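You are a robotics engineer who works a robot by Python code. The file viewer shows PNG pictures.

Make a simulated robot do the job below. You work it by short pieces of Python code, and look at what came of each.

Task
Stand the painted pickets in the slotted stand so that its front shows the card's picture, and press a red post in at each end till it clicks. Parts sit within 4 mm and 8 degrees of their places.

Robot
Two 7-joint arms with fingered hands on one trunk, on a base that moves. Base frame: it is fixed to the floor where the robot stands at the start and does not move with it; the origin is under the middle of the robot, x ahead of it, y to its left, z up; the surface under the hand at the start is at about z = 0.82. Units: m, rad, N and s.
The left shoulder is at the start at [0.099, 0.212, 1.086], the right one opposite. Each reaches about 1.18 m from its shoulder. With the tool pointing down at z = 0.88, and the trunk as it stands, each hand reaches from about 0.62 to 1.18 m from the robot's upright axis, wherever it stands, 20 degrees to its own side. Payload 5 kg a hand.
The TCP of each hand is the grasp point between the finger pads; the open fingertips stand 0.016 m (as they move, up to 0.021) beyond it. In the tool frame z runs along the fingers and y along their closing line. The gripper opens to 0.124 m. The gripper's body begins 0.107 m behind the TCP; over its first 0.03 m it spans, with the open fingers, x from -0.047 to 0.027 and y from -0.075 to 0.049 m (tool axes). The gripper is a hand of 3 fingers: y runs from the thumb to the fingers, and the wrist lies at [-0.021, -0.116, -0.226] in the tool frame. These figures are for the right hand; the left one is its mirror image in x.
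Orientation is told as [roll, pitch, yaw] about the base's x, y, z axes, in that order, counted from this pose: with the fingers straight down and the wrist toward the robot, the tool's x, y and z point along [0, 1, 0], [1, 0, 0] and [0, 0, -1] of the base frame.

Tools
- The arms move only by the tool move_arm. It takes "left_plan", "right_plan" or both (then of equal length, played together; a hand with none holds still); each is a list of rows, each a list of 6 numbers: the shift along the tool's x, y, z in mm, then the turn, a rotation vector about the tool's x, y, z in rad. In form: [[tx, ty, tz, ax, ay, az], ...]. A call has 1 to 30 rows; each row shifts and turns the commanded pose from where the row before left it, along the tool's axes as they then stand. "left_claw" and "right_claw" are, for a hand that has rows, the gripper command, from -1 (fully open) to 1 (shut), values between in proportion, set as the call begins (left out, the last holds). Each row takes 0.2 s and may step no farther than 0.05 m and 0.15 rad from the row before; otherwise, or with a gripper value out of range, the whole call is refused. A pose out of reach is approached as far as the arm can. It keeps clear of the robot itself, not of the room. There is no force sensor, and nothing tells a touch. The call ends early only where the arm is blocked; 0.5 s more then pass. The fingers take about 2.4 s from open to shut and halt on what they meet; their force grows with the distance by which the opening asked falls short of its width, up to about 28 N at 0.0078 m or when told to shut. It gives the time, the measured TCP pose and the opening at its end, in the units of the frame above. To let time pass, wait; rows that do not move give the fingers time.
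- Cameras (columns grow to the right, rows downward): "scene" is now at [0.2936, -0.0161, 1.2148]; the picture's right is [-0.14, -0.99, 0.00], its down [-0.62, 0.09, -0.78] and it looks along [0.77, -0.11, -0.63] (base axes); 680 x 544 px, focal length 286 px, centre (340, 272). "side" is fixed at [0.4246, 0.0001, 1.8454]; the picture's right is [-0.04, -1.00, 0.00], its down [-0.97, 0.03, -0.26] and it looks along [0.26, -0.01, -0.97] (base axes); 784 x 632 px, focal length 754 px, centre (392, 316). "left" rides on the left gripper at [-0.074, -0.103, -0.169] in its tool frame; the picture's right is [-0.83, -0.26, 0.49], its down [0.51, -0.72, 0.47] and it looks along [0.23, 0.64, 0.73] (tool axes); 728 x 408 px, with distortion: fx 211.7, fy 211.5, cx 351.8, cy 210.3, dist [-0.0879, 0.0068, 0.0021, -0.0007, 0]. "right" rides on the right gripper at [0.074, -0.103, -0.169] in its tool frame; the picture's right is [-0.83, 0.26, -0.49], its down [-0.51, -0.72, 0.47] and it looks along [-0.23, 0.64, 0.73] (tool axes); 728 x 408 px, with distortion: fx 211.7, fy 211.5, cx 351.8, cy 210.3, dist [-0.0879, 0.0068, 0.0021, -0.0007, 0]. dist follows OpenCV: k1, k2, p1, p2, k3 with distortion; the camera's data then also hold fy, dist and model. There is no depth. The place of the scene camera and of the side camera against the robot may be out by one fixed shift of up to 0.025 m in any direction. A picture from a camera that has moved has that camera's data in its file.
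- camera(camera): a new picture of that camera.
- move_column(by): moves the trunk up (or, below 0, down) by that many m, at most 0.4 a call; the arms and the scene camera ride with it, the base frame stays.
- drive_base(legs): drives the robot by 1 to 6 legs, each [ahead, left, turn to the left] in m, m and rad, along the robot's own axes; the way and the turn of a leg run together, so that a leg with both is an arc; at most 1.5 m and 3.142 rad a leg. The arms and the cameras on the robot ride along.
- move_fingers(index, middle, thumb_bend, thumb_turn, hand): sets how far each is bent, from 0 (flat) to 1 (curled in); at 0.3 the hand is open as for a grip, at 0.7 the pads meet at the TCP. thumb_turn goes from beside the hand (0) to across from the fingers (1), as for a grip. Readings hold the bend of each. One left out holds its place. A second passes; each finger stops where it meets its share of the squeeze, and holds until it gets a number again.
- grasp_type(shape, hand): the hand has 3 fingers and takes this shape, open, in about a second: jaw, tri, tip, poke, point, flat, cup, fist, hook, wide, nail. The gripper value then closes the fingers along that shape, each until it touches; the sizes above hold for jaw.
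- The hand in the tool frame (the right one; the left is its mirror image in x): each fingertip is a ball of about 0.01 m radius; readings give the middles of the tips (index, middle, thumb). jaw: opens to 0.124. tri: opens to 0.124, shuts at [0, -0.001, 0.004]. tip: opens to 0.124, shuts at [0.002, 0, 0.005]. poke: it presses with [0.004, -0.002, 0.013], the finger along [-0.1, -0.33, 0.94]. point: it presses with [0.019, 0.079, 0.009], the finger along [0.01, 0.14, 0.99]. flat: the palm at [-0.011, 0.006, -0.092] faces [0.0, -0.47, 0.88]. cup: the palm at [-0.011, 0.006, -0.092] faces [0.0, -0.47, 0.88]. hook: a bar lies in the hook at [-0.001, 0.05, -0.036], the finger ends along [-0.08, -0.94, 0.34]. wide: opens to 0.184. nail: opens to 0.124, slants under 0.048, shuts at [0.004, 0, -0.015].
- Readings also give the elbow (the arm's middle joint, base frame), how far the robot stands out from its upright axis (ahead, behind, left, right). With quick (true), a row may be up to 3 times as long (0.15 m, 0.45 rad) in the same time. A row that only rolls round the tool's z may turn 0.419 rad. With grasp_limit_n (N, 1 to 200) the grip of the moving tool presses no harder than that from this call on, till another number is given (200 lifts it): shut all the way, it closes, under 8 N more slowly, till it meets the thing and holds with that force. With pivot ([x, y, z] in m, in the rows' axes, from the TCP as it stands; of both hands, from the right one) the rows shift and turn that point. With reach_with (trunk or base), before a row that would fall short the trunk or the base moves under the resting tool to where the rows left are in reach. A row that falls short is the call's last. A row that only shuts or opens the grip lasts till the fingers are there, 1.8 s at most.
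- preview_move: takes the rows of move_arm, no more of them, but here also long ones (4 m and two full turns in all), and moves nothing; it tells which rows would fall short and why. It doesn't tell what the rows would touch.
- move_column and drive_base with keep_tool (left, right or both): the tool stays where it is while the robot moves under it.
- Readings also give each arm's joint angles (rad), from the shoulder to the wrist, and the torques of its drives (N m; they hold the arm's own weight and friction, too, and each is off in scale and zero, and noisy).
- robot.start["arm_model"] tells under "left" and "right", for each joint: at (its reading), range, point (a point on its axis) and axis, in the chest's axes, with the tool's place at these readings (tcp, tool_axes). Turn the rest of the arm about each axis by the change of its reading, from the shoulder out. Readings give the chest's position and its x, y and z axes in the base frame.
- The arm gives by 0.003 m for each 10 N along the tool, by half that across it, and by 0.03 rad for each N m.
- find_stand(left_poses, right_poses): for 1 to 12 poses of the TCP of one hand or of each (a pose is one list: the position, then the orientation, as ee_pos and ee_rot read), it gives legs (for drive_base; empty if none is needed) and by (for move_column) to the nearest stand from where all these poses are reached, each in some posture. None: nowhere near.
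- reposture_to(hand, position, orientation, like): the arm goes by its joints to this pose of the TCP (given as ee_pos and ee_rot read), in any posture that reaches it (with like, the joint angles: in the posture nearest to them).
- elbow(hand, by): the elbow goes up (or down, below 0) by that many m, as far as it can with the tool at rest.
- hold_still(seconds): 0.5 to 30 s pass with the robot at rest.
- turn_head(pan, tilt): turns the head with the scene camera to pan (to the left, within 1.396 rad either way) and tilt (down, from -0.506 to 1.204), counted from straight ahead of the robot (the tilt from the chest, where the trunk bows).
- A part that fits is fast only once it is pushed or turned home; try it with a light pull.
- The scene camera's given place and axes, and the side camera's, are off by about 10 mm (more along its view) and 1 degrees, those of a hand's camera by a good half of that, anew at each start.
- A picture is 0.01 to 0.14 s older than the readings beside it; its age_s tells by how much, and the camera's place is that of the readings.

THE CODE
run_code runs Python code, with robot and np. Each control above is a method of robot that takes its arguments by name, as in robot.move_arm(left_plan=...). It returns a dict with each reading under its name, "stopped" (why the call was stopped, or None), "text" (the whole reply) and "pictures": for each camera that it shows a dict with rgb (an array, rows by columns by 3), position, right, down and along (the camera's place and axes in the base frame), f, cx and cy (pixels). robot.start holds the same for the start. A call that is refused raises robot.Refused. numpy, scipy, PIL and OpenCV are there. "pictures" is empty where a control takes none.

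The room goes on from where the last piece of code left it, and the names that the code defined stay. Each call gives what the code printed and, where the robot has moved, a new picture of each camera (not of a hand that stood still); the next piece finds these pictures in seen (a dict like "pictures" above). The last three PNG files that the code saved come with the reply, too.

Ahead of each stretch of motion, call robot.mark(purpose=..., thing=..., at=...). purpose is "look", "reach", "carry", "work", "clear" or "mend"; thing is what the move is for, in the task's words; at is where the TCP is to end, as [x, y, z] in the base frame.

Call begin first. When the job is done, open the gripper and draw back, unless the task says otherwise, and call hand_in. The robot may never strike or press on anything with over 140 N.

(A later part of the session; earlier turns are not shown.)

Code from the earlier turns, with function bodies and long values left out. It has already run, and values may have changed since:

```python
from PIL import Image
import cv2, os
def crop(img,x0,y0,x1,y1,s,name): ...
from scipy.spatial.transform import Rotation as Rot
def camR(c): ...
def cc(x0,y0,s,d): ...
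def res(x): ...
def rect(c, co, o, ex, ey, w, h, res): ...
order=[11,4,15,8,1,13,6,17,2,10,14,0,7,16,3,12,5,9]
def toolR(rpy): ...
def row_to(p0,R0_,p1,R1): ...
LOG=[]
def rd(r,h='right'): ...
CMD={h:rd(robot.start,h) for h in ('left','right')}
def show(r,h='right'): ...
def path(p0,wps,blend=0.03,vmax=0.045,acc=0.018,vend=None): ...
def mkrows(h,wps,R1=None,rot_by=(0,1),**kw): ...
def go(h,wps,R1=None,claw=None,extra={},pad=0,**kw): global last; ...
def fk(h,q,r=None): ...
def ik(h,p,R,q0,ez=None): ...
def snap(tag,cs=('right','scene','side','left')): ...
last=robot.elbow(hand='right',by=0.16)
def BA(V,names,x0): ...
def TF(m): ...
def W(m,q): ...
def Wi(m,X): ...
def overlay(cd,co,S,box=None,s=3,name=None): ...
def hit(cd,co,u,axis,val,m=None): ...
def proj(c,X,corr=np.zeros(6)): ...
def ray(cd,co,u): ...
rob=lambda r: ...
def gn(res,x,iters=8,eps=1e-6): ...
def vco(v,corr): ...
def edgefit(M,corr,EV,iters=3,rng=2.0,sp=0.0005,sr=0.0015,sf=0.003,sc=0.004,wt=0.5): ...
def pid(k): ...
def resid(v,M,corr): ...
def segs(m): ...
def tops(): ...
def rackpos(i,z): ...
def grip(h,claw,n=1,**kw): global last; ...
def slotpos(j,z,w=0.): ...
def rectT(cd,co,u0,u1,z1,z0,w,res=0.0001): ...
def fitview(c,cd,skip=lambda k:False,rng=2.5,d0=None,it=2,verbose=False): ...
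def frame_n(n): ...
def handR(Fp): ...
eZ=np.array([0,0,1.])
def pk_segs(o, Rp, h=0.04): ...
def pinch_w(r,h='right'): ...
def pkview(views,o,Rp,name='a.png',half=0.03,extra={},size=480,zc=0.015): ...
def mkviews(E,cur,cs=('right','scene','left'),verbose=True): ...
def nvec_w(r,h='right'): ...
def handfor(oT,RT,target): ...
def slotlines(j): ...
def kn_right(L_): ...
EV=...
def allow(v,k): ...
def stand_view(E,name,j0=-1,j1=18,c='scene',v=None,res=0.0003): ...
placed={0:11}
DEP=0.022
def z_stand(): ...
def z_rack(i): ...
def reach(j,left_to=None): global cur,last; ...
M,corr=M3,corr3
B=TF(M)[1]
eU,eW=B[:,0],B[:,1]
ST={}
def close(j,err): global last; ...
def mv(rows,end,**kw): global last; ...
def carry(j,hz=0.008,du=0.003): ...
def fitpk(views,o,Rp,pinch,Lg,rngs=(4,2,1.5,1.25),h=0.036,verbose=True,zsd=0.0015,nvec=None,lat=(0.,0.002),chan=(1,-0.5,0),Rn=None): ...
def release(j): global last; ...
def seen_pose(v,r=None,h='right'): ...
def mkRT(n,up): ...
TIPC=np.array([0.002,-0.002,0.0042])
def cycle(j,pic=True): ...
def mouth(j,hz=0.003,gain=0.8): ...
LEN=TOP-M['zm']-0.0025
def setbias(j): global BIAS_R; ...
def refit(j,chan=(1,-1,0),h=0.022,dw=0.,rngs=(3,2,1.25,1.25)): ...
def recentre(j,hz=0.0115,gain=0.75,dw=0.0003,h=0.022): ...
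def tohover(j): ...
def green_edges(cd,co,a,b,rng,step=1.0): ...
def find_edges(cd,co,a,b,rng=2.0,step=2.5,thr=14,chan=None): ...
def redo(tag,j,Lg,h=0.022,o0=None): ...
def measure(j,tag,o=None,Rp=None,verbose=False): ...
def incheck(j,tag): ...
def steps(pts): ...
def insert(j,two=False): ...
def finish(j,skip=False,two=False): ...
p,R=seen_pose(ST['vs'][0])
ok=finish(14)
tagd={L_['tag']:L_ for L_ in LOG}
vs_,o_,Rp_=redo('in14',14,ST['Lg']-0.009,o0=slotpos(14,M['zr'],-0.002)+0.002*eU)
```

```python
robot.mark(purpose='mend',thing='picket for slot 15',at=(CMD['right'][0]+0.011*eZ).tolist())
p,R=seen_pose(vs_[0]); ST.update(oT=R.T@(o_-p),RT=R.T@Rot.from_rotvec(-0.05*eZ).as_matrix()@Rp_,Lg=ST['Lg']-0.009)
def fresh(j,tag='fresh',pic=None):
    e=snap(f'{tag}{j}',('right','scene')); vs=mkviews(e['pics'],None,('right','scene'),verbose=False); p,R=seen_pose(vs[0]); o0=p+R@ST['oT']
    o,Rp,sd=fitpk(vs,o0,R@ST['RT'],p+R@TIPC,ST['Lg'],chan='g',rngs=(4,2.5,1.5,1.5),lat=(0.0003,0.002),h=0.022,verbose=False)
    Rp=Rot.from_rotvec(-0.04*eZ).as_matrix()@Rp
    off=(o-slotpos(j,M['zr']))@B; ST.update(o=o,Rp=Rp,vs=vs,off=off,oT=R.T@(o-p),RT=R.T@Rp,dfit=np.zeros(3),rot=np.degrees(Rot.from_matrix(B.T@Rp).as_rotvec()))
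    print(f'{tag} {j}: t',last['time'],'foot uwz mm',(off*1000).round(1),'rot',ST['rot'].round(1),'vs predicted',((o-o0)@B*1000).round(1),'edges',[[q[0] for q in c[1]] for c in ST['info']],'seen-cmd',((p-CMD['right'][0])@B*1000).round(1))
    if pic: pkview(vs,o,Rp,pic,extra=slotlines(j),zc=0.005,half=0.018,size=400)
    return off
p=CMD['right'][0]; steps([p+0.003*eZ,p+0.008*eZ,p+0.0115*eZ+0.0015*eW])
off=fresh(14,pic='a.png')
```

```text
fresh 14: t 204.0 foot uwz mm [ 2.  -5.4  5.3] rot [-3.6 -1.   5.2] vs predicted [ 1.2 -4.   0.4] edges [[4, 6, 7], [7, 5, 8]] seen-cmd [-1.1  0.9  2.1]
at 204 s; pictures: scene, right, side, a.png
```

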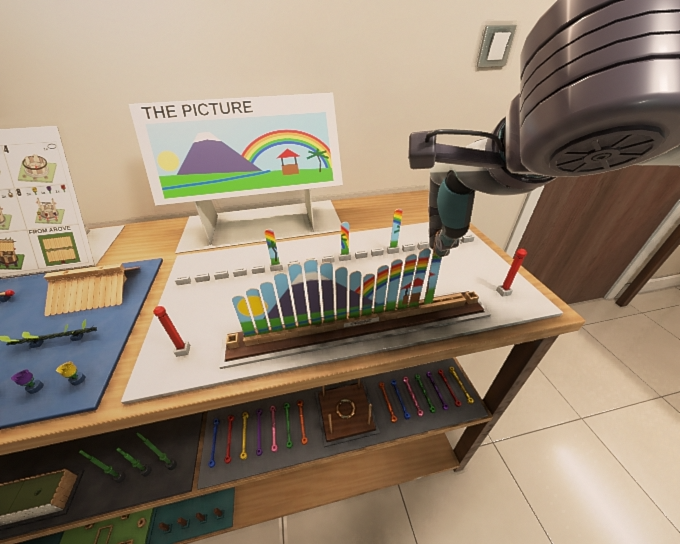

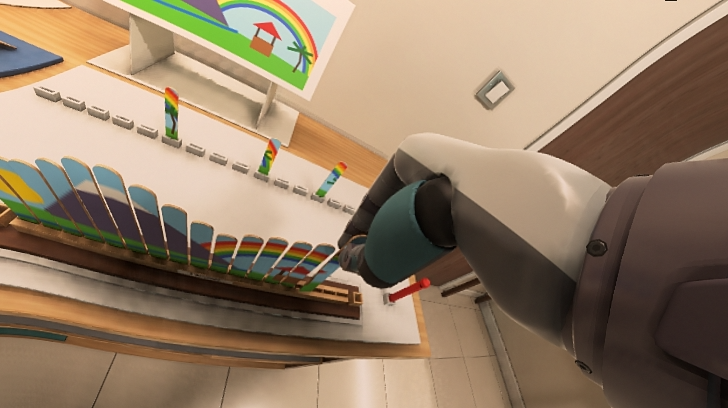

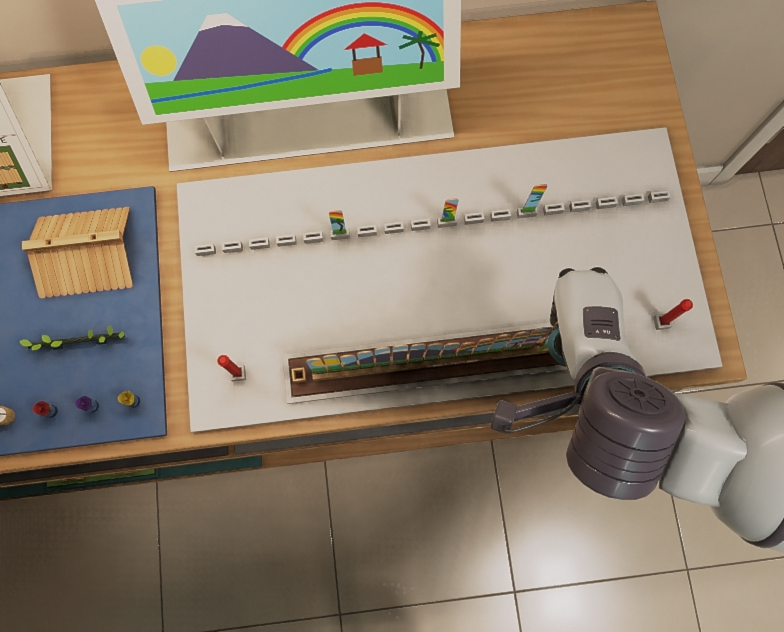

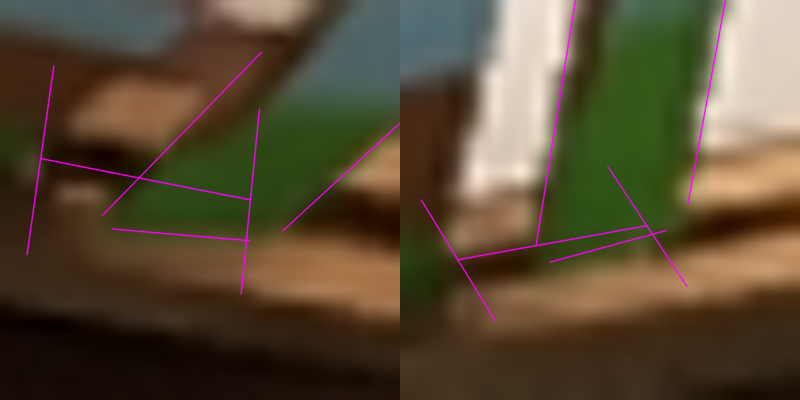

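```python
def tomouth(j,hz=0.0028,gain=0.85,ff=(0.0005,0.0002)):
    o,Rp=ST['o'],ST['Rp']; rv=Rot.from_matrix(B@Rp.T).as_rotvec(); dR=Rot.from_rotvec(gain*rv*(np.linalg.norm(rv)>0.02)).as_matrix()
    p,R=CMD['right']; tg=slotpos(j,M['zr']+hz)+ff[0]*eU+ff[1]*eW; p1=tg+dR@(p-o); drop=p[2]-p1[2]
    rows,end=mkrows('right',[p1+eZ*max(0.0,drop*0.55),p1],dR@R,rot_by=(0,0.55),blend=0.002,acc=0.003)
    mv(rows,end); return fresh(j,'mouth','a.png')
def finish(j):
    off=tomouth(j,hz=0.0032)
    if abs(off[0]-0.0005)>0.0013 or abs(off[1])>0.001 or abs(ST['rot'][2])>3:
        if np.abs(off[:2]).max()>0.004: print('CHECK at mouth'); return False
        off=tomouth(j,hz=0.0015)
        if abs(off[0]-0.0005)>0.0015 or abs(off[1])>0.0012: print('CHECK at mouth'); return False
    foot,slip=insert(j,True)
    if abs(slip)<2.6 and foot[2]<-0.012: release(j); return True
    print('CHECK in slot'); pkview(ST['vin'],ST['oin'],ST['Rin'],'b.png',extra=slotlines(j),zc=0.03,half=0.035,size=420); return False
robot.mark(purpose='carry',thing='picket for slot 15',at=(CMD['right'][0]-0.02*eZ).tolist())
ok=finish(14); print(ok)
```

```text
mouth 14: t 204.8 foot uwz mm [0.1 0.8 4.5] rot [-0.4 -0.2  3.8] vs predicted [ 0.1 -0.3  0.4] edges [[3, 6, 7], [7, 5, 8]] seen-cmd [-1.5  1.2  3.1]
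mouth 14: t 205.7 foot uwz mm [1.8 0.4 0.3] rot [ 0.1 -0.3  2.3] vs predicted [-0.2  0.  -0.2] edges [[2, 5, 7], [7, 5, 8]] seen-cmd [-0.4  1.2  2.2]
part 14: t 206.7 None foot uwz mm [ 0.6 -0.2 -5.9] slip up mm 0.75 seen-cmd [-0.6  1.   2.3]
in 14: t 207.4 None foot uwz mm [  0.4   0.4 -13.2] slip up mm -0.5 seen-cmd [-0.7  1.7  3.7]
release 14: t 209.1 open 0.0258
True
at 209 s; pictures: scene, right, side, a.png
```

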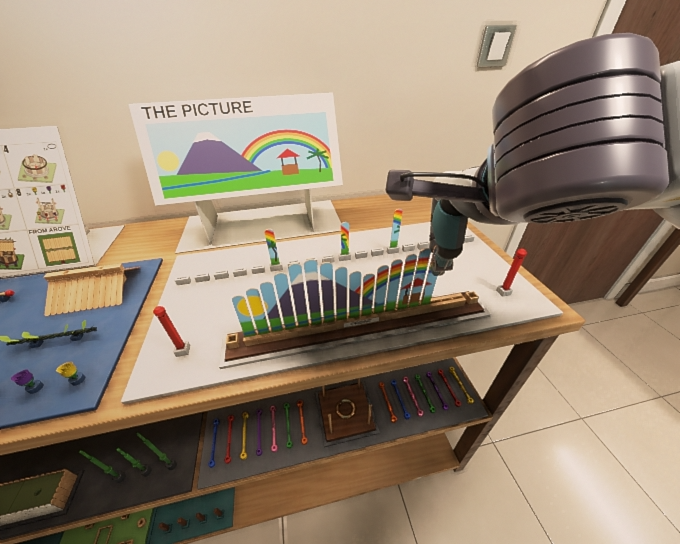

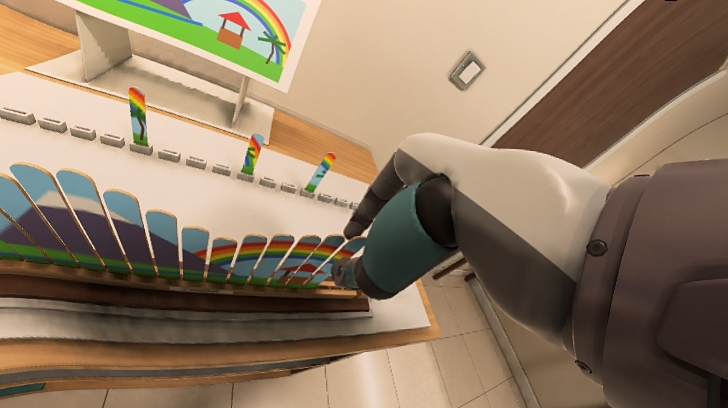

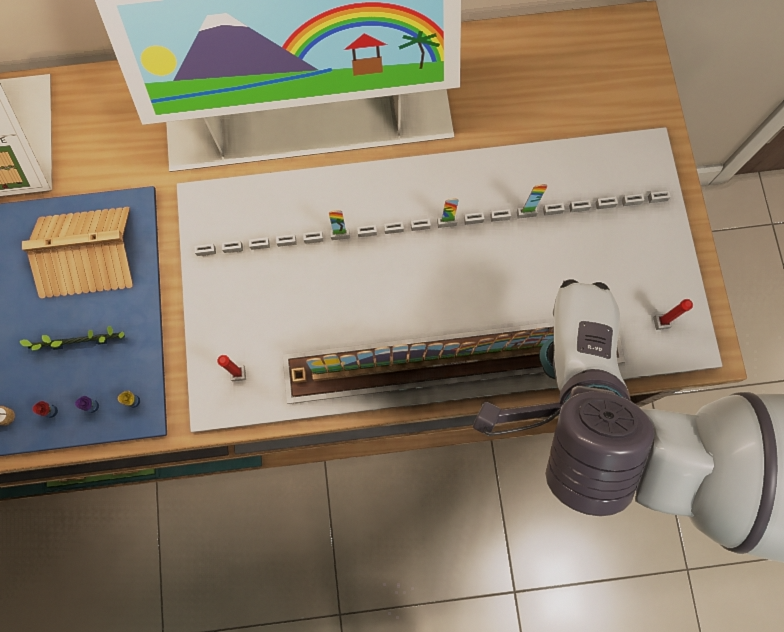

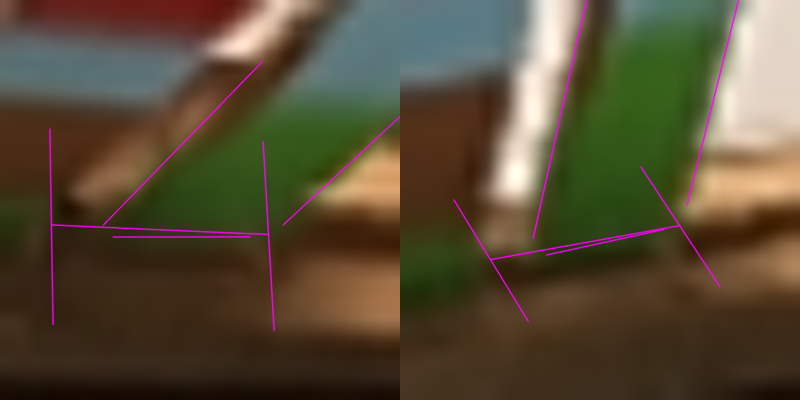

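```python
def cycle(j):
    setbias(j); err,v=reach(j)
    if last['stopped'] or np.abs(err).max()>0.004: print('CHECK at rack'); return False
    close(j,err); off=carry(j,hz=0.012,du=0.002)
    good=last['stopped'] is None and abs(off[0]-0.002)<0.006 and abs(off[1])<0.006 and abs(off[2]-0.012)<0.003 and np.abs(ST['rot']).max()<8 and len(ST['info'])==2 and all(c[1][1][0]>=3 and c[1][0][0]+c[1][2][0]>=5 for c in ST['info']) and np.abs(ST['dfit']).max()<0.002
    if not good: pkview(ST['vs'],ST['o'],ST['Rp'],extra=slotlines(j),zc=0.008,half=0.022,size=450); print('CHECK at hover'); return False
    return finish(j)
BIAS_S=-B@np.array([-0.0008,0.0016,0.001])
print(cycle(15))
```

```text
reach 15: t 211.8 None picket-pinch uwz mm [ 1.2  0.5 -0.7] cmd-meas [ 0.4 -0.7 -2.6] view d [-0.1  0.1  0.  -0.5 -1.  -0.2] elbow [0.4169, -0.5651, 1.1448] open 0.0258
close 15: t 213.4 None tips [[3.8, 4.8, 4.8], [0.0, -8.8, 3.6]] dist 14.2
hover 15: t 216.2 None foot uwz mm [ 3.2  0.3 13.2] rot deg [ 0.5 -0.7  0.6] 2nd finder [-0.3 -0.1  0.5] yaws 3.1 0.9 edges [[5, 8, 8], [7, 6, 8]] seen-cmd [-1.5  1.   3.1] elb z 1.1563
mouth 15: t 217.3 foot uwz mm [0.  0.4 3.2] rot [ 0.4 -0.2 -0.1] vs predicted [-1.2 -0.9  0.4] edges [[5, 8, 8], [0, 6, 8]] seen-cmd [-1.   1.4  2.7]
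part 15: t 218.4 None foot uwz mm [-0.1  0.4 -5.8] slip up mm 0.25 seen-cmd [-1.5  1.8  3. ]
in 15: t 219.1 None foot uwz mm [  1.1  -0.6 -14.3] slip up mm 1.0 seen-cmd [-0.2  0.6  3.3]
release 15: t 220.9 open 0.0229
True
at 221 s; pictures: scene, right, side, a.png
```

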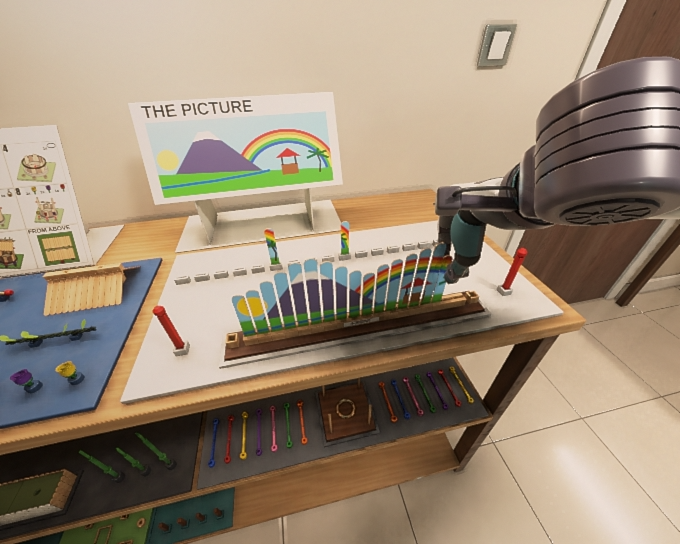

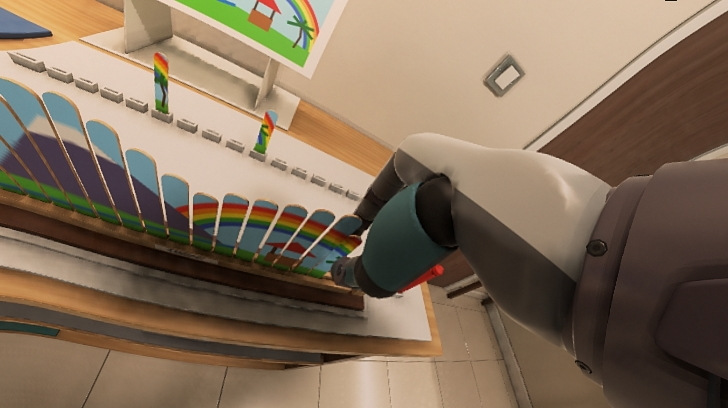

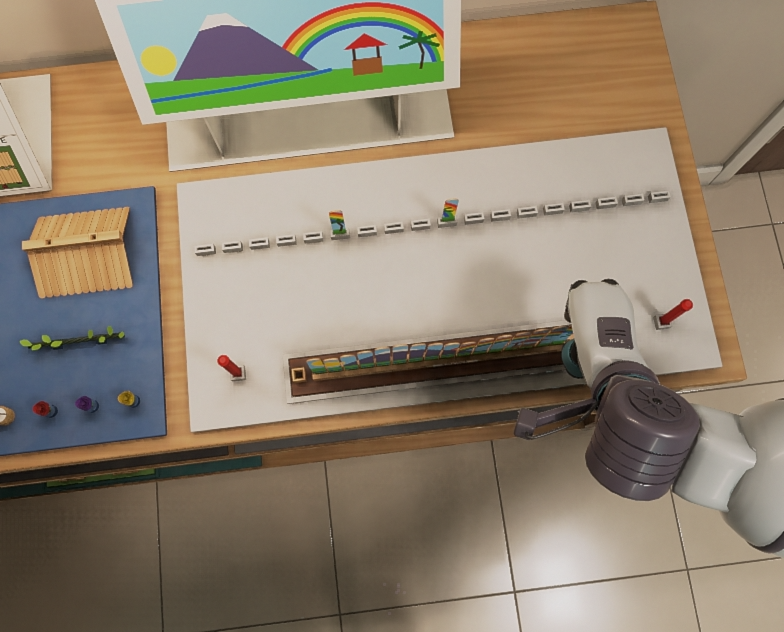

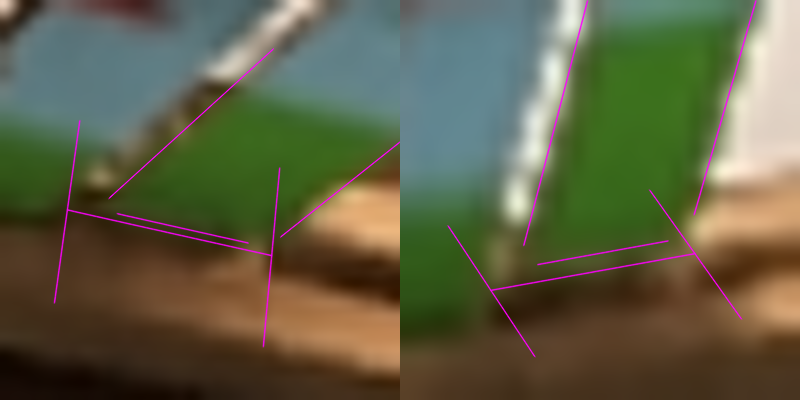

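```python
print(cycle(16))
```

```text
reach 16: t 224.2 None picket-pinch uwz mm [ 1.3 -0.3 -0.6] cmd-meas [-0.2 -1.8 -2.4] view d [-0.8  1.   0.1  1.1 -0.5  0.6] elbow [0.5461, -0.3668, 1.177] open 0.0229
close 16: t 226.0 None tips [[3.6, 5.8, 5.7], [-0.9, -9.2, 2.3]] dist 16.0
hover 16: t 229.7 None foot uwz mm [ 3.8  0.1 13.7] rot deg [ 0.2 -0.4 -0.5] 2nd finder [-0.1 -0.1 -0.1] yaws 1.2 0.7 edges [[7, 9, 8], [8, 6, 8]] seen-cmd [-0.6  1.4  3.7] elb z 1.147
mouth 16: t 230.8 foot uwz mm [-0.9 -1.2  1.9] rot [-0.3  0.  -0.1] vs predicted [-1.  -0.8  0.2] edges [[6, 9, 6], [0, 6, 8]] seen-cmd [-0.9  0.7  2.1]
mouth 16: t 231.4 foot uwz mm [-0.7 -0.8  2.1] rot [-0.5  0.  -0.3] vs predicted [-0.  -0.  -0.1] edges [[6, 8, 6], [1, 6, 8]] seen-cmd [-2.2 -0.1  2.8]
part 16: t 232.7 None foot uwz mm [ 0.5 -0.1 -1.9] slip up mm 0.25 seen-cmd [-2.  -0.3  6.9]
CHECK in slot
False
at 233 s; pictures: scene, right, side, a.png, b.png
```

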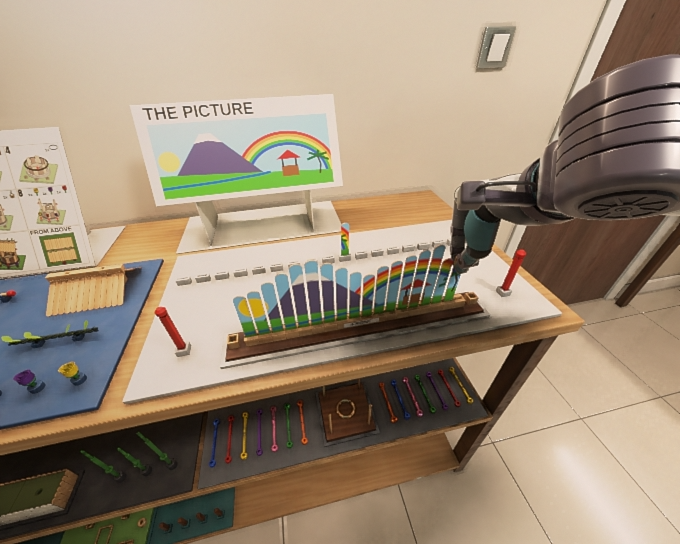

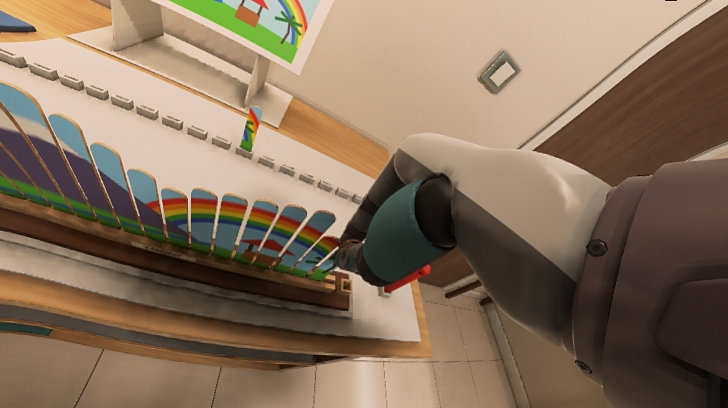

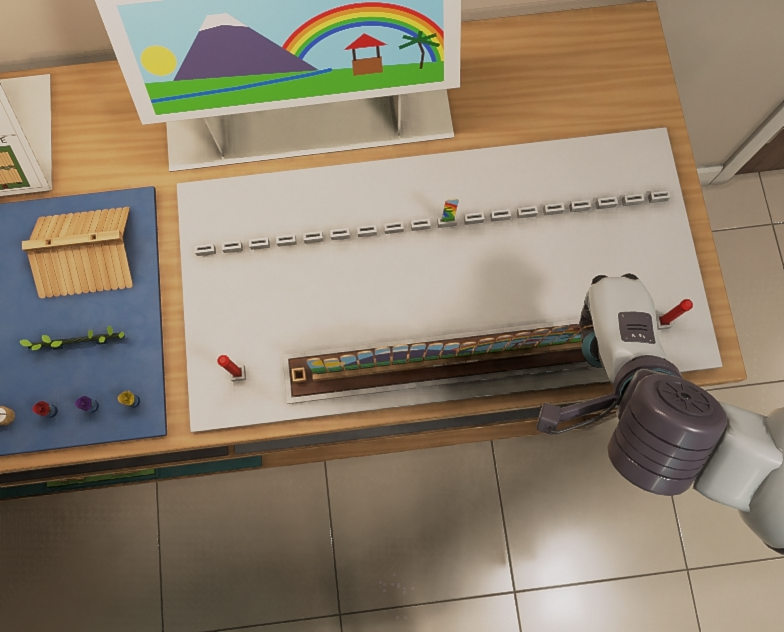

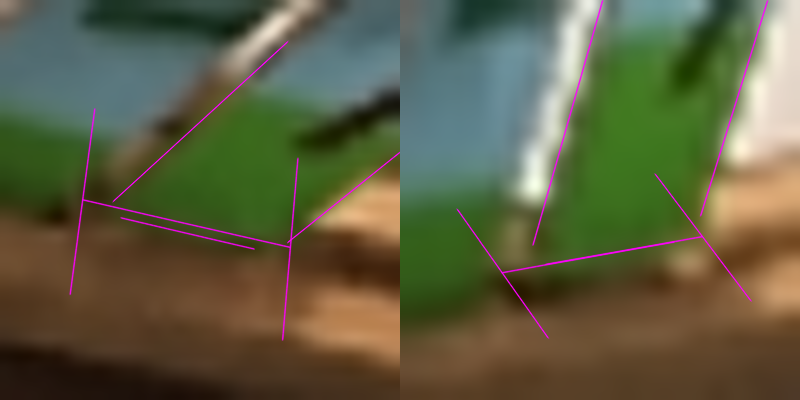

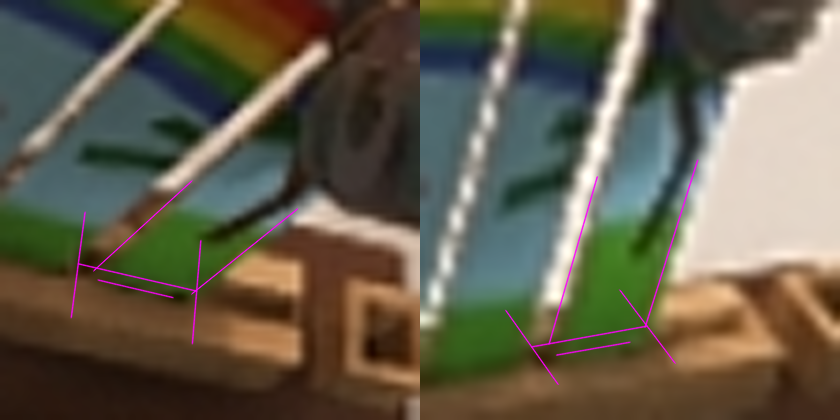

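```python
save=dict(ST); off=fresh(16,'stuck','a.png'); vs=ST['vs']; pt=2*M['rl']/18
ims=[]
for v in vs:
    im=rectT(v['cd'],vco(v,corr),(13-9)*pt,(19-9)*pt,M['zr']+0.028,M['zr']-0.006,-0.001,0.0001).copy()
    for k in range(7): im[::3,min(int(k*pt/0.0001),im.shape[1]-1)]=(255,0,255)
    im[280,::3]=(255,0,255); ims.append(im)
Image.fromarray(np.vstack(ims)).save('b.png')
```

```text
stuck 16: t 232.7 foot uwz mm [ 2.2  0.4 -2.1] rot [-0.1 -1.  -0.2] vs predicted [ 1.7  0.5 -0.3] edges [[6, 8, 6], [8, 6, 8]] seen-cmd [-2.  -0.3  6.9]
at 233 s; pictures: a.png, b.png
```

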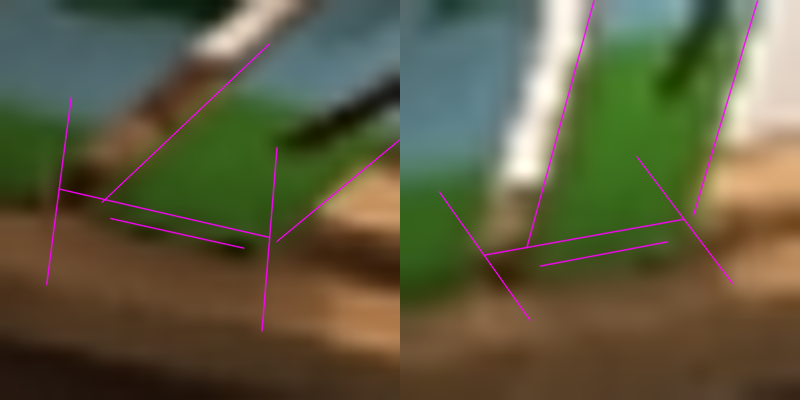

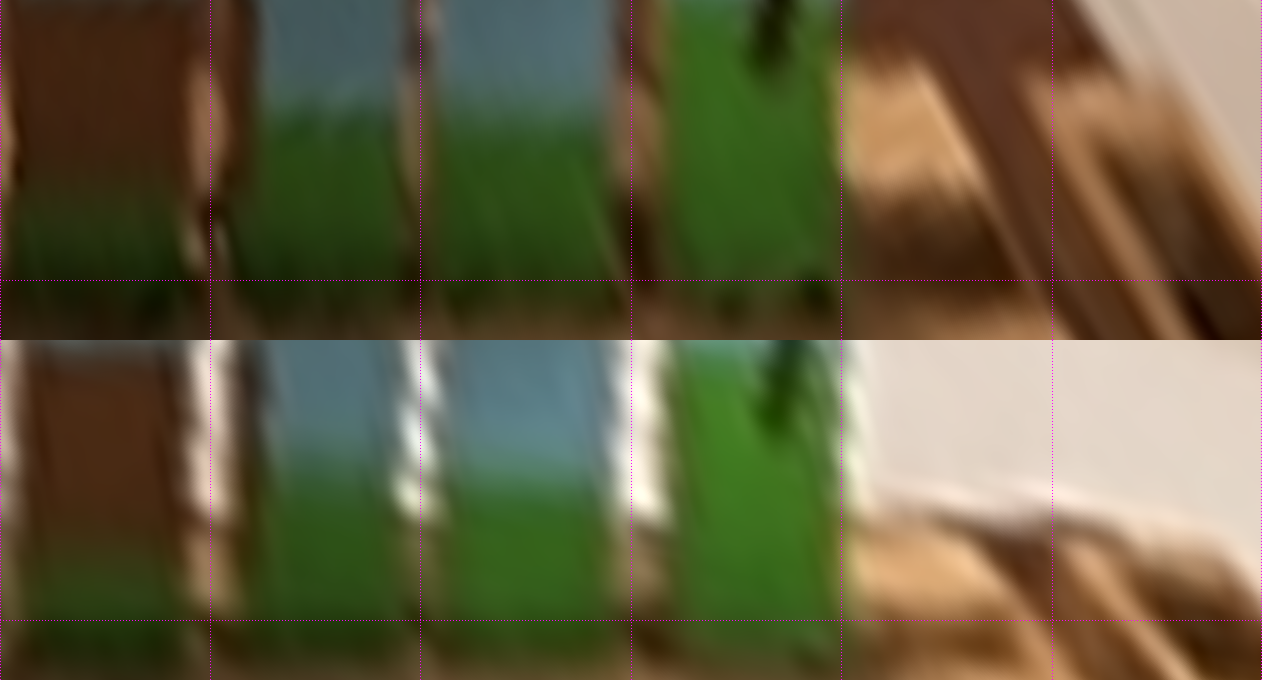

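```python
import inspect
DIL={'right':0.,'scene':0.}
def fitpk(views,o,Rp,pinch,Lg,rngs=(4,2,1.5,1.25),h=0.036,verbose=True,zsd=0.0015,nvec=None,lat=(0.,0.002),chan=(1,-0.5,0),Rn=None,dsd=None):
    x=np.zeros(6+len(views)); Rp0=Rp.copy(); o0=o.copy(); Rn=Rp0 if Rn is None else Rn
    pose=lambda x:(o0+x[:3],Rot.from_rotvec(x[3:6]).as_matrix()@Rp0)
    d0=np.array([DIL[v['c']] if chan=='g' else 0 for v in views]); dsd=dsd or (DSD if chan=='g' else 0.4)
    for rng in rngs:
        S=pk_segs(*pose(x),h); D=[]
        for v in views:
            rows=[(k,)+e for k,(a,b) in enumerate(S) for e in find_edges(v['cd'],vco(v,corr),a,b,rng,step=1.5 if k!=1 else 1.0,thr=9,chan=chan if rng<1.9 else (1,-1,0))]
            D.append([np.array(q) for q in zip(*rows)] if rows else None)
        def res(x,split=False):
            o,Rp=pose(x); S=np.array(pk_segs(o,Rp,h)); r=[]
            for j,(v,d) in enumerate(zip(views,D)):
                if d is None: r.append(np.zeros(0)); continue
                k,t,u,n,g=d; r.append(((proj(v['cd'],S[k,0]+t[:,None]*(S[k,1]-S[k,0]),vco(v,corr))-u)*n).sum(1)+x[6+j]*100)
            if split: return r
            q=Rp.T@(pinch-o); pr=[[(q[0]-lat[0])/lat[1],q[1]/0.001,(q[2]-Lg)/zsd],Rot.from_matrix(Rp@Rn.T).as_rotvec()/0.08,(x[6:]*100-d0)/dsd]
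            return np.concatenate([v.get('wt',0.6)*rob(a/(0.4 if rng<2 else 1.5)) for v,a in zip(views,r)]+pr)
        x,H=gn(res,x)
    o,Rp=pose(x)
    ST['info']=[(v['c'],[(int((d[0]==k).sum()),round(float(np.median(a[d[0]==k])),2) if (d[0]==k).any() else None) for k in range(3)]) for v,a,d in zip(views,res(x,True),D) if d is not None]
    ST['dil']=x[6:]*100; return o,Rp,np.sqrt(np.diag(np.linalg.inv(H)))[:6]
DSD=0.4; tagd={L_['tag']:L_ for L_ in LOG}; keep=dict(ST); ds=[]
for t_,j_,L_ in [('hover15',15,LEN[12]-DEP),('hover16',16,LEN[5]-DEP),('stuck16',16,LEN[5]-DEP),('hover14',14,0.117)]:
    redo(t_,j_,L_); ds.append(ST['dil']); print(ST['dil'])
DIL=dict(zip(('right','scene'),np.mean(ds,0))); DSD=0.07
for t_,j_,L_ in [('mouth15',15,LEN[12]-DEP),('mouth16',16,LEN[5]-DEP)]: redo(t_,j_,L_)
ST.update(keep)
robot.mark(purpose='mend',thing='picket for slot 17',at=(CMD['right'][0]+0.007*eZ).tolist())
p=CMD['right'][0]; steps([p+0.003*eZ,p+0.006*eZ,p+0.0072*eZ-0.0015*eU]); off=fresh(16,pic='a.png')
```

```text
hover15 [ 3.1  0.  13.6] [ 0.4 -0.5  3.2] inhand [  0.2 -13.1  90.9] [[(5, -0.16), (9, 0.11), (8, -0.03)], [(7, 0.33), (6, -0.56), (8, 0.09)]]
[-0.0518 -0.2014]
hover16 [ 3.7 -0.1 14.3] [ 0.  -0.3  1.3] inhand [  0.5 -12.9  82.3] [[(7, -0.15), (9, 0.12), (8, 0.14)], [(8, 0.3), (7, -1.04), (8, -0.03)]]
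[ 0.0254 -0.113 ]
stuck16 [ 2.   0.1 -1.5] [-0.2 -0.9  2.4] inhand [ -0.2 -13.1  82.4] [[(6, -0.15), (9, 0.09), (6, 0.08)], [(8, 0.55), (6, -0.6), (8, -0.02)]]
[-0.0833 -0.0328]
hover14 [ 0.8  1.9 12.7] [0.  0.7 4.4] inhand [  2.5 -18.6 120.4] [[(4, 0.18), (6, 0.04), (7, -0.07)], [(7, 0.15), (6, -0.06), (8, 0.15)]]
[-0.1385 -0.3633]
mouth15 [0.3 0.6 3.2] [ 0.5 -0.3  2.7] inhand [  0.9 -13.8  90.9] [[(5, 0.09), (8, 0.11), (8, 0.25)], [(0, None), (6, -0.34), (8, -0.04)]]
mouth16 [-0.4 -0.7  2.4] [-0.4 -0.1  2.2] inhand [  0.9 -13.5  82.4] [[(6, 0.05), (9, 0.09), (6, 0.33)], [(1, 0.29), (6, -0.73), (8, -0.22)]]
fresh 16: t 233.6 foot uwz mm [ 0.7  0.5 -0.9] rot [-0.6 -0.5  0. ] vs predicted [-1.  -0.5 -0. ] edges [[6, 9, 6], [2, 6, 8]] seen-cmd [-0.9  0.6  1. ]
at 234 s; pictures: scene, side, a.png
```

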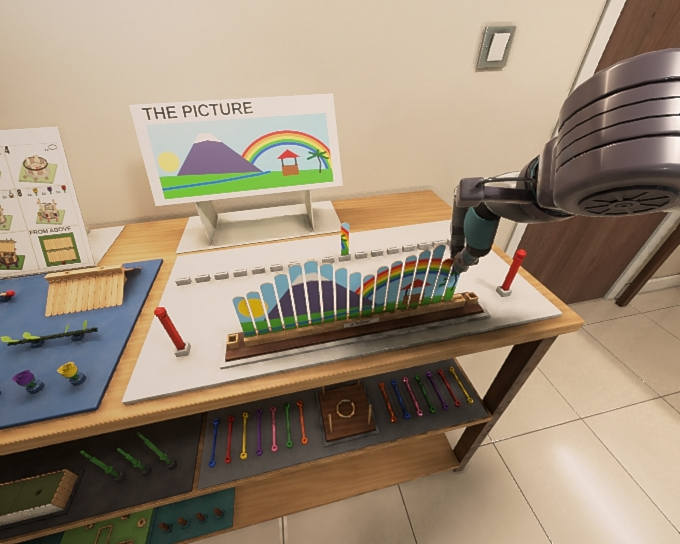

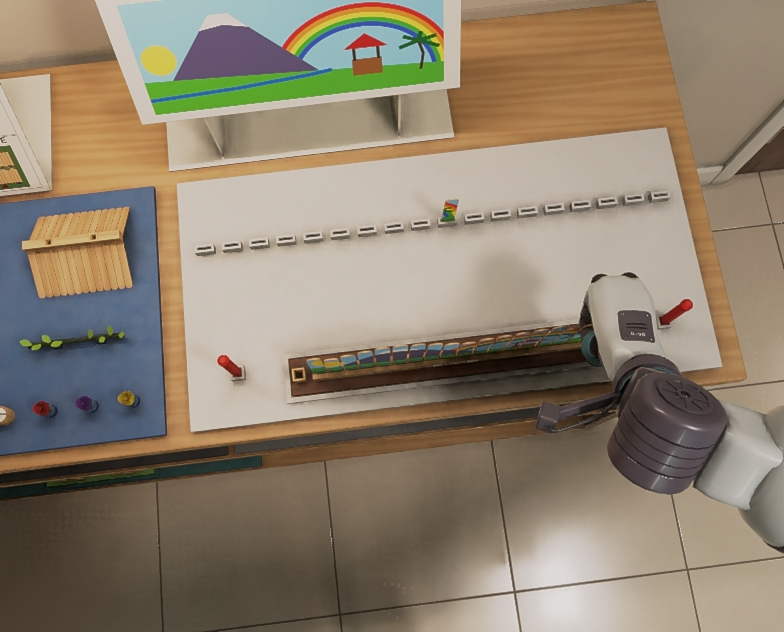

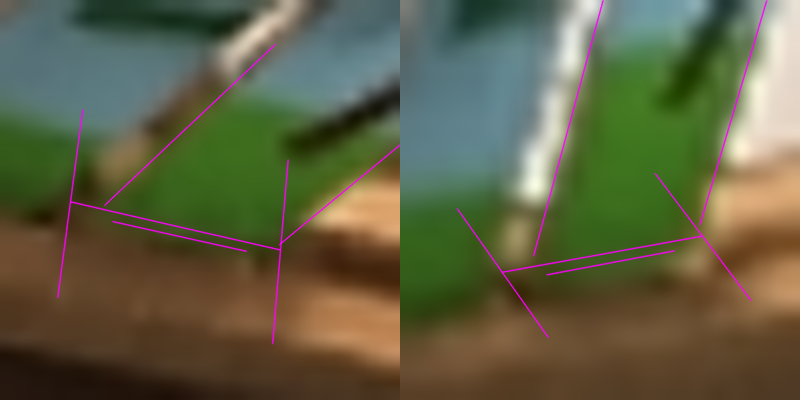

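```python
robot.mark(purpose='carry',thing='picket for slot 17',at=(CMD['right'][0]-0.014*eZ).tolist())
off=ST['off']; q=CMD['right'][0]-0.0005*eU-0.0003*eW-eZ*off[2]
steps([q-eZ*0.003,q-eZ*0.007]); foot,slip=incheck(16,'part')
if foot[2]*1000+max(slip,0)<-4:
    steps([q-eZ*0.012,q-eZ*0.0158]); foot,slip=incheck(16,'in')
    if abs(slip)<2.6 and foot[2]<-0.012: release(16)
print(placed.keys())
```

```text
part 16: t 234.5 None foot uwz mm [ 0.4  0.5 -6.5] slip up mm 0.75 seen-cmd [-0.9  0.8  1.5]
in 16: t 235.2 None foot uwz mm [ -0.4   0.  -14.4] slip up mm 0.75 seen-cmd [-1.5  0.4  2.5]
release 16: t 236.8 open 0.0251
dict_keys([0, 1, 2, 3, 4, 5, 6, 7, 8, 9, 10, 11, 12, 13, 14, 15, 16])
at 237 s; pictures: scene, right, side
```

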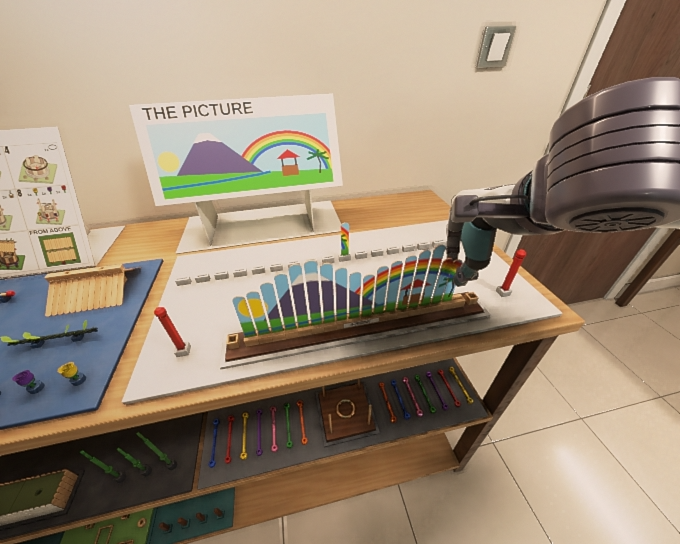

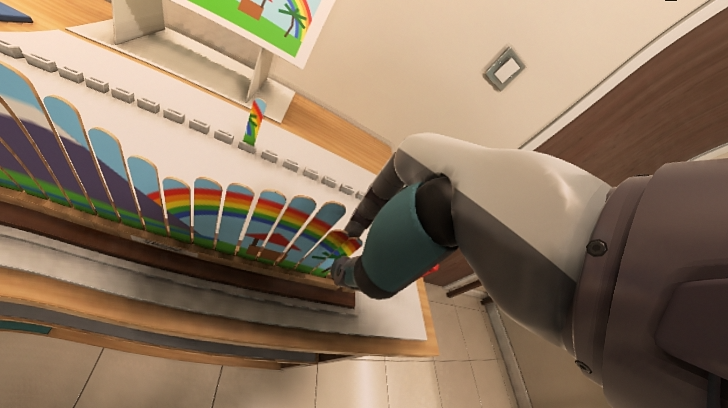

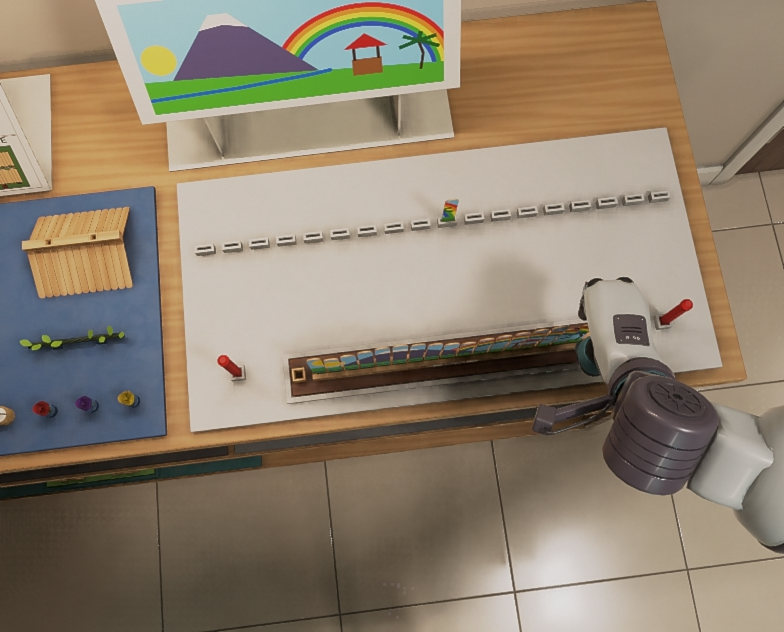

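```python
def finish(j):
    off=tomouth(j,hz=0.004,ff=(0.0008,0.0004))
    if np.abs(off[:2]).max()>0.004: print('CHECK at mouth'); return False
    p=CMD['right'][0]; c=-((off[0]-0.0002)*eU+off[1]*eW)*0.8
    steps([p+c-eZ*off[2]*0.3,p+c-eZ*(off[2]+0.0003)]); off=fresh(j,'lip','a.png')
    if abs(off[0])>0.0016 or abs(off[1])>0.0013: print('CHECK at lip'); return False
    q=CMD['right'][0]-(off[0]*eU+off[1]*eW)*0.4-eZ*off[2]
    steps([q-eZ*0.002,q-eZ*0.006]); foot,slip=incheck(j,'part')
    if foot[2]*1000+max(slip,0)>-3.6: print('CHECK part'); return False
    steps([q-eZ*0.011,q-eZ*0.015]); foot,slip=incheck(j,'in')
    if abs(slip)<2.6 and foot[2]<-0.012: release(j); return True
    return False
print(cycle(17))
```

```text
reach 17: t 239.6 None picket-pinch uwz mm [ 2.7  1.1 -0. ] cmd-meas [ 1.3 -2.1 -1.5] view d [ 0.5  0.9 -0.6 -0.1  1.6  0.8] elbow [0.4791, -0.4891, 1.1606] open 0.025
close 17: t 241.5 None tips [[4.3, 6.8, 4.8], [0.3, -8.3, 2.8]] dist 15.7
hover 17: t 245.0 None foot uwz mm [ 0.5 -0.4 13. ] rot deg [ 1.3  0.6 -2.6] 2nd finder [-0.4  0.1  1. ] yaws -0.4 -1.9 edges [[7, 9, 8], [8, 6, 8]] seen-cmd [-1.5 -0.7  2.5] elb z 1.1362
mouth 17: t 245.9 foot uwz mm [0.9 0.6 3.4] rot [-0.2  0.1 -0.9] vs predicted [ 0.4 -0.4 -0.1] edges [[7, 9, 8], [8, 5, 8]] seen-cmd [-1.4  0.   1.9]
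lip 17: t 246.8 foot uwz mm [0.9 0.5 0.5] rot [-0.2 -0.2 -1.5] vs predicted [ 0.3  0.1 -0.1] edges [[7, 9, 8], [8, 6, 8]] seen-cmd [-1.1  0.3  2.9]
part 17: t 247.5 None foot uwz mm [ 0.3  0.4 -6.2] slip up mm 0.5 seen-cmd [-1.4  0.3  2.7]
in 17: t 248.3 None foot uwz mm [  0.5   0.9 -15.3] slip up mm 0.0 seen-cmd [-1.1  0.8  2.6]
release 17: t 250.0 open 0.0216
True
at 250 s; pictures: scene, right, side, a.png
```

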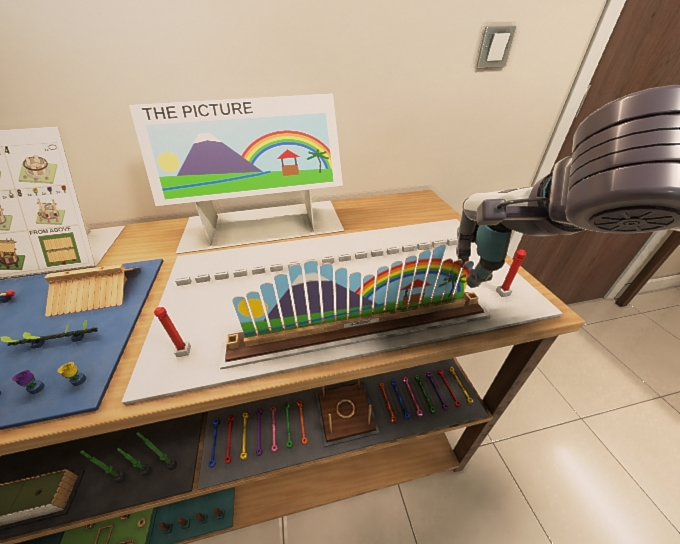

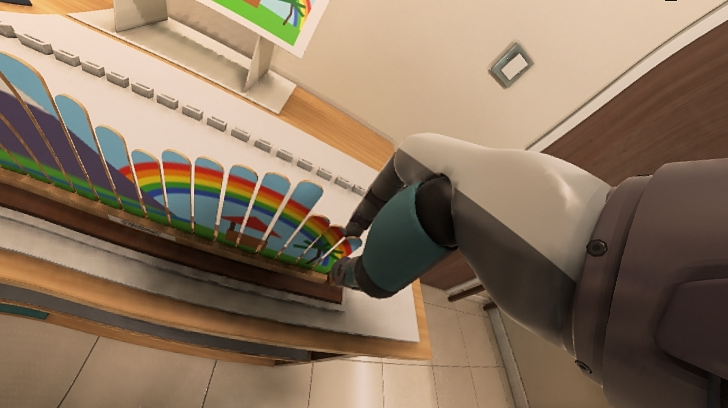

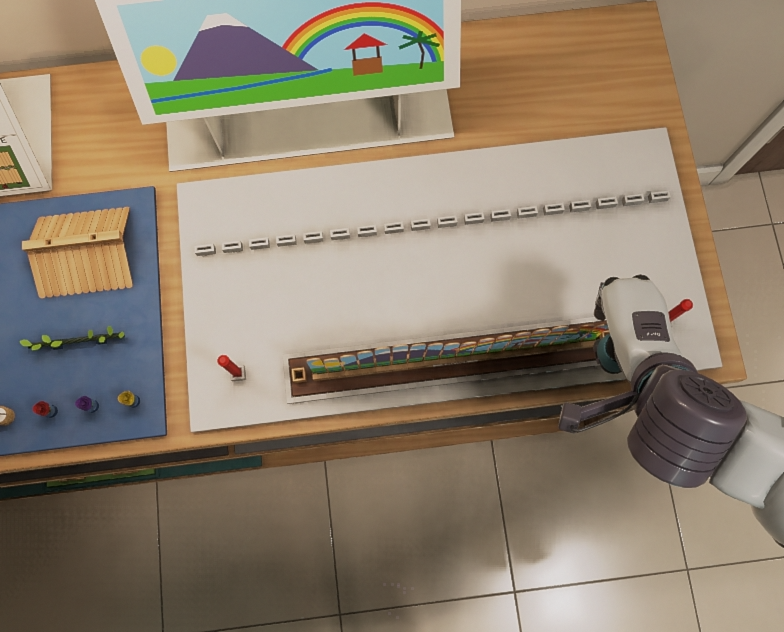

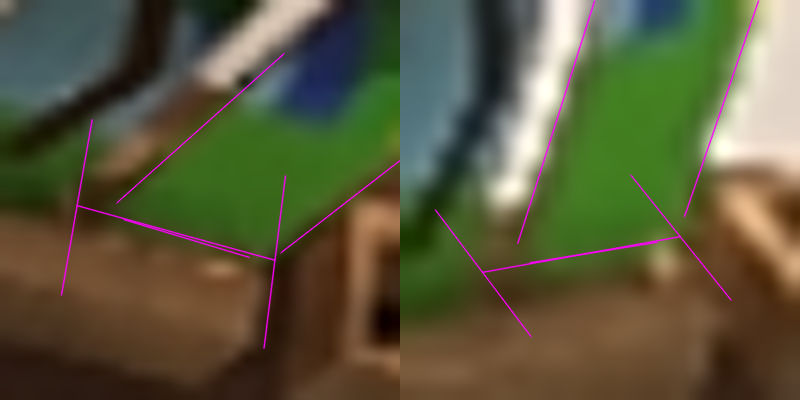

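```python
tagd={L_['tag']:L_ for L_ in LOG}
def vw(tag,c='right'):
    L_=tagd[tag]; k='_v'+c
    if k not in L_:
        jj=int(''.join(ch for ch in tag if ch.isdigit()) or -1); g=set(order[:jj+1])
        L_[k]=fitview(c,L_['pics'][c],lambda k_:pid(k_) in g)
    return L_[k]
def zoom(v,X,half,size=450,S={}):
    co=vco(v,corr); c=proj(v['cd'],X,co)[0]; hp=int(half/((X-v['cd']['position'])@v['cd']['along'])*v['cd']['f'])+1
    Hh,Ww=v['cd']['rgb'].shape[:2]; x0=min(max(int(c[0])-hp,0),Ww-2*hp);y0=min(max(int(c[1])-hp,0),Hh-2*hp)
    return cv2.resize(overlay(v['cd'],co,S,(x0,y0,x0+2*hp,y0+2*hp),size/2/hp),(size,size))
PL=W(M,[-0.29,0.015,0.885]);PR=W(M,[0.29,0.015,0.885]);SL=W(M,[-0.206,0,0.86]);SR=W(M,[0.206,0,0.86])
Image.fromarray(np.hstack([zoom(vw(t_),PL,0.05,500) for t_ in('in0','in3','in6')])).save('a.png')
Image.fromarray(np.hstack([zoom(vw(t_),SL,0.018,380) for t_ in('in0','in3','in7')]+[zoom(vw('mouth16'),SR,0.018,380)])).save('b.png')
Image.fromarray(np.hstack([zoom(vw('hover14'),PR,0.05,500),zoom(EV[3],PR,0.05,500),zoom(EV[0],PR,0.05,500)])).save('c.png')
```

```text
at 250 s; pictures: a.png, b.png, c.png
```

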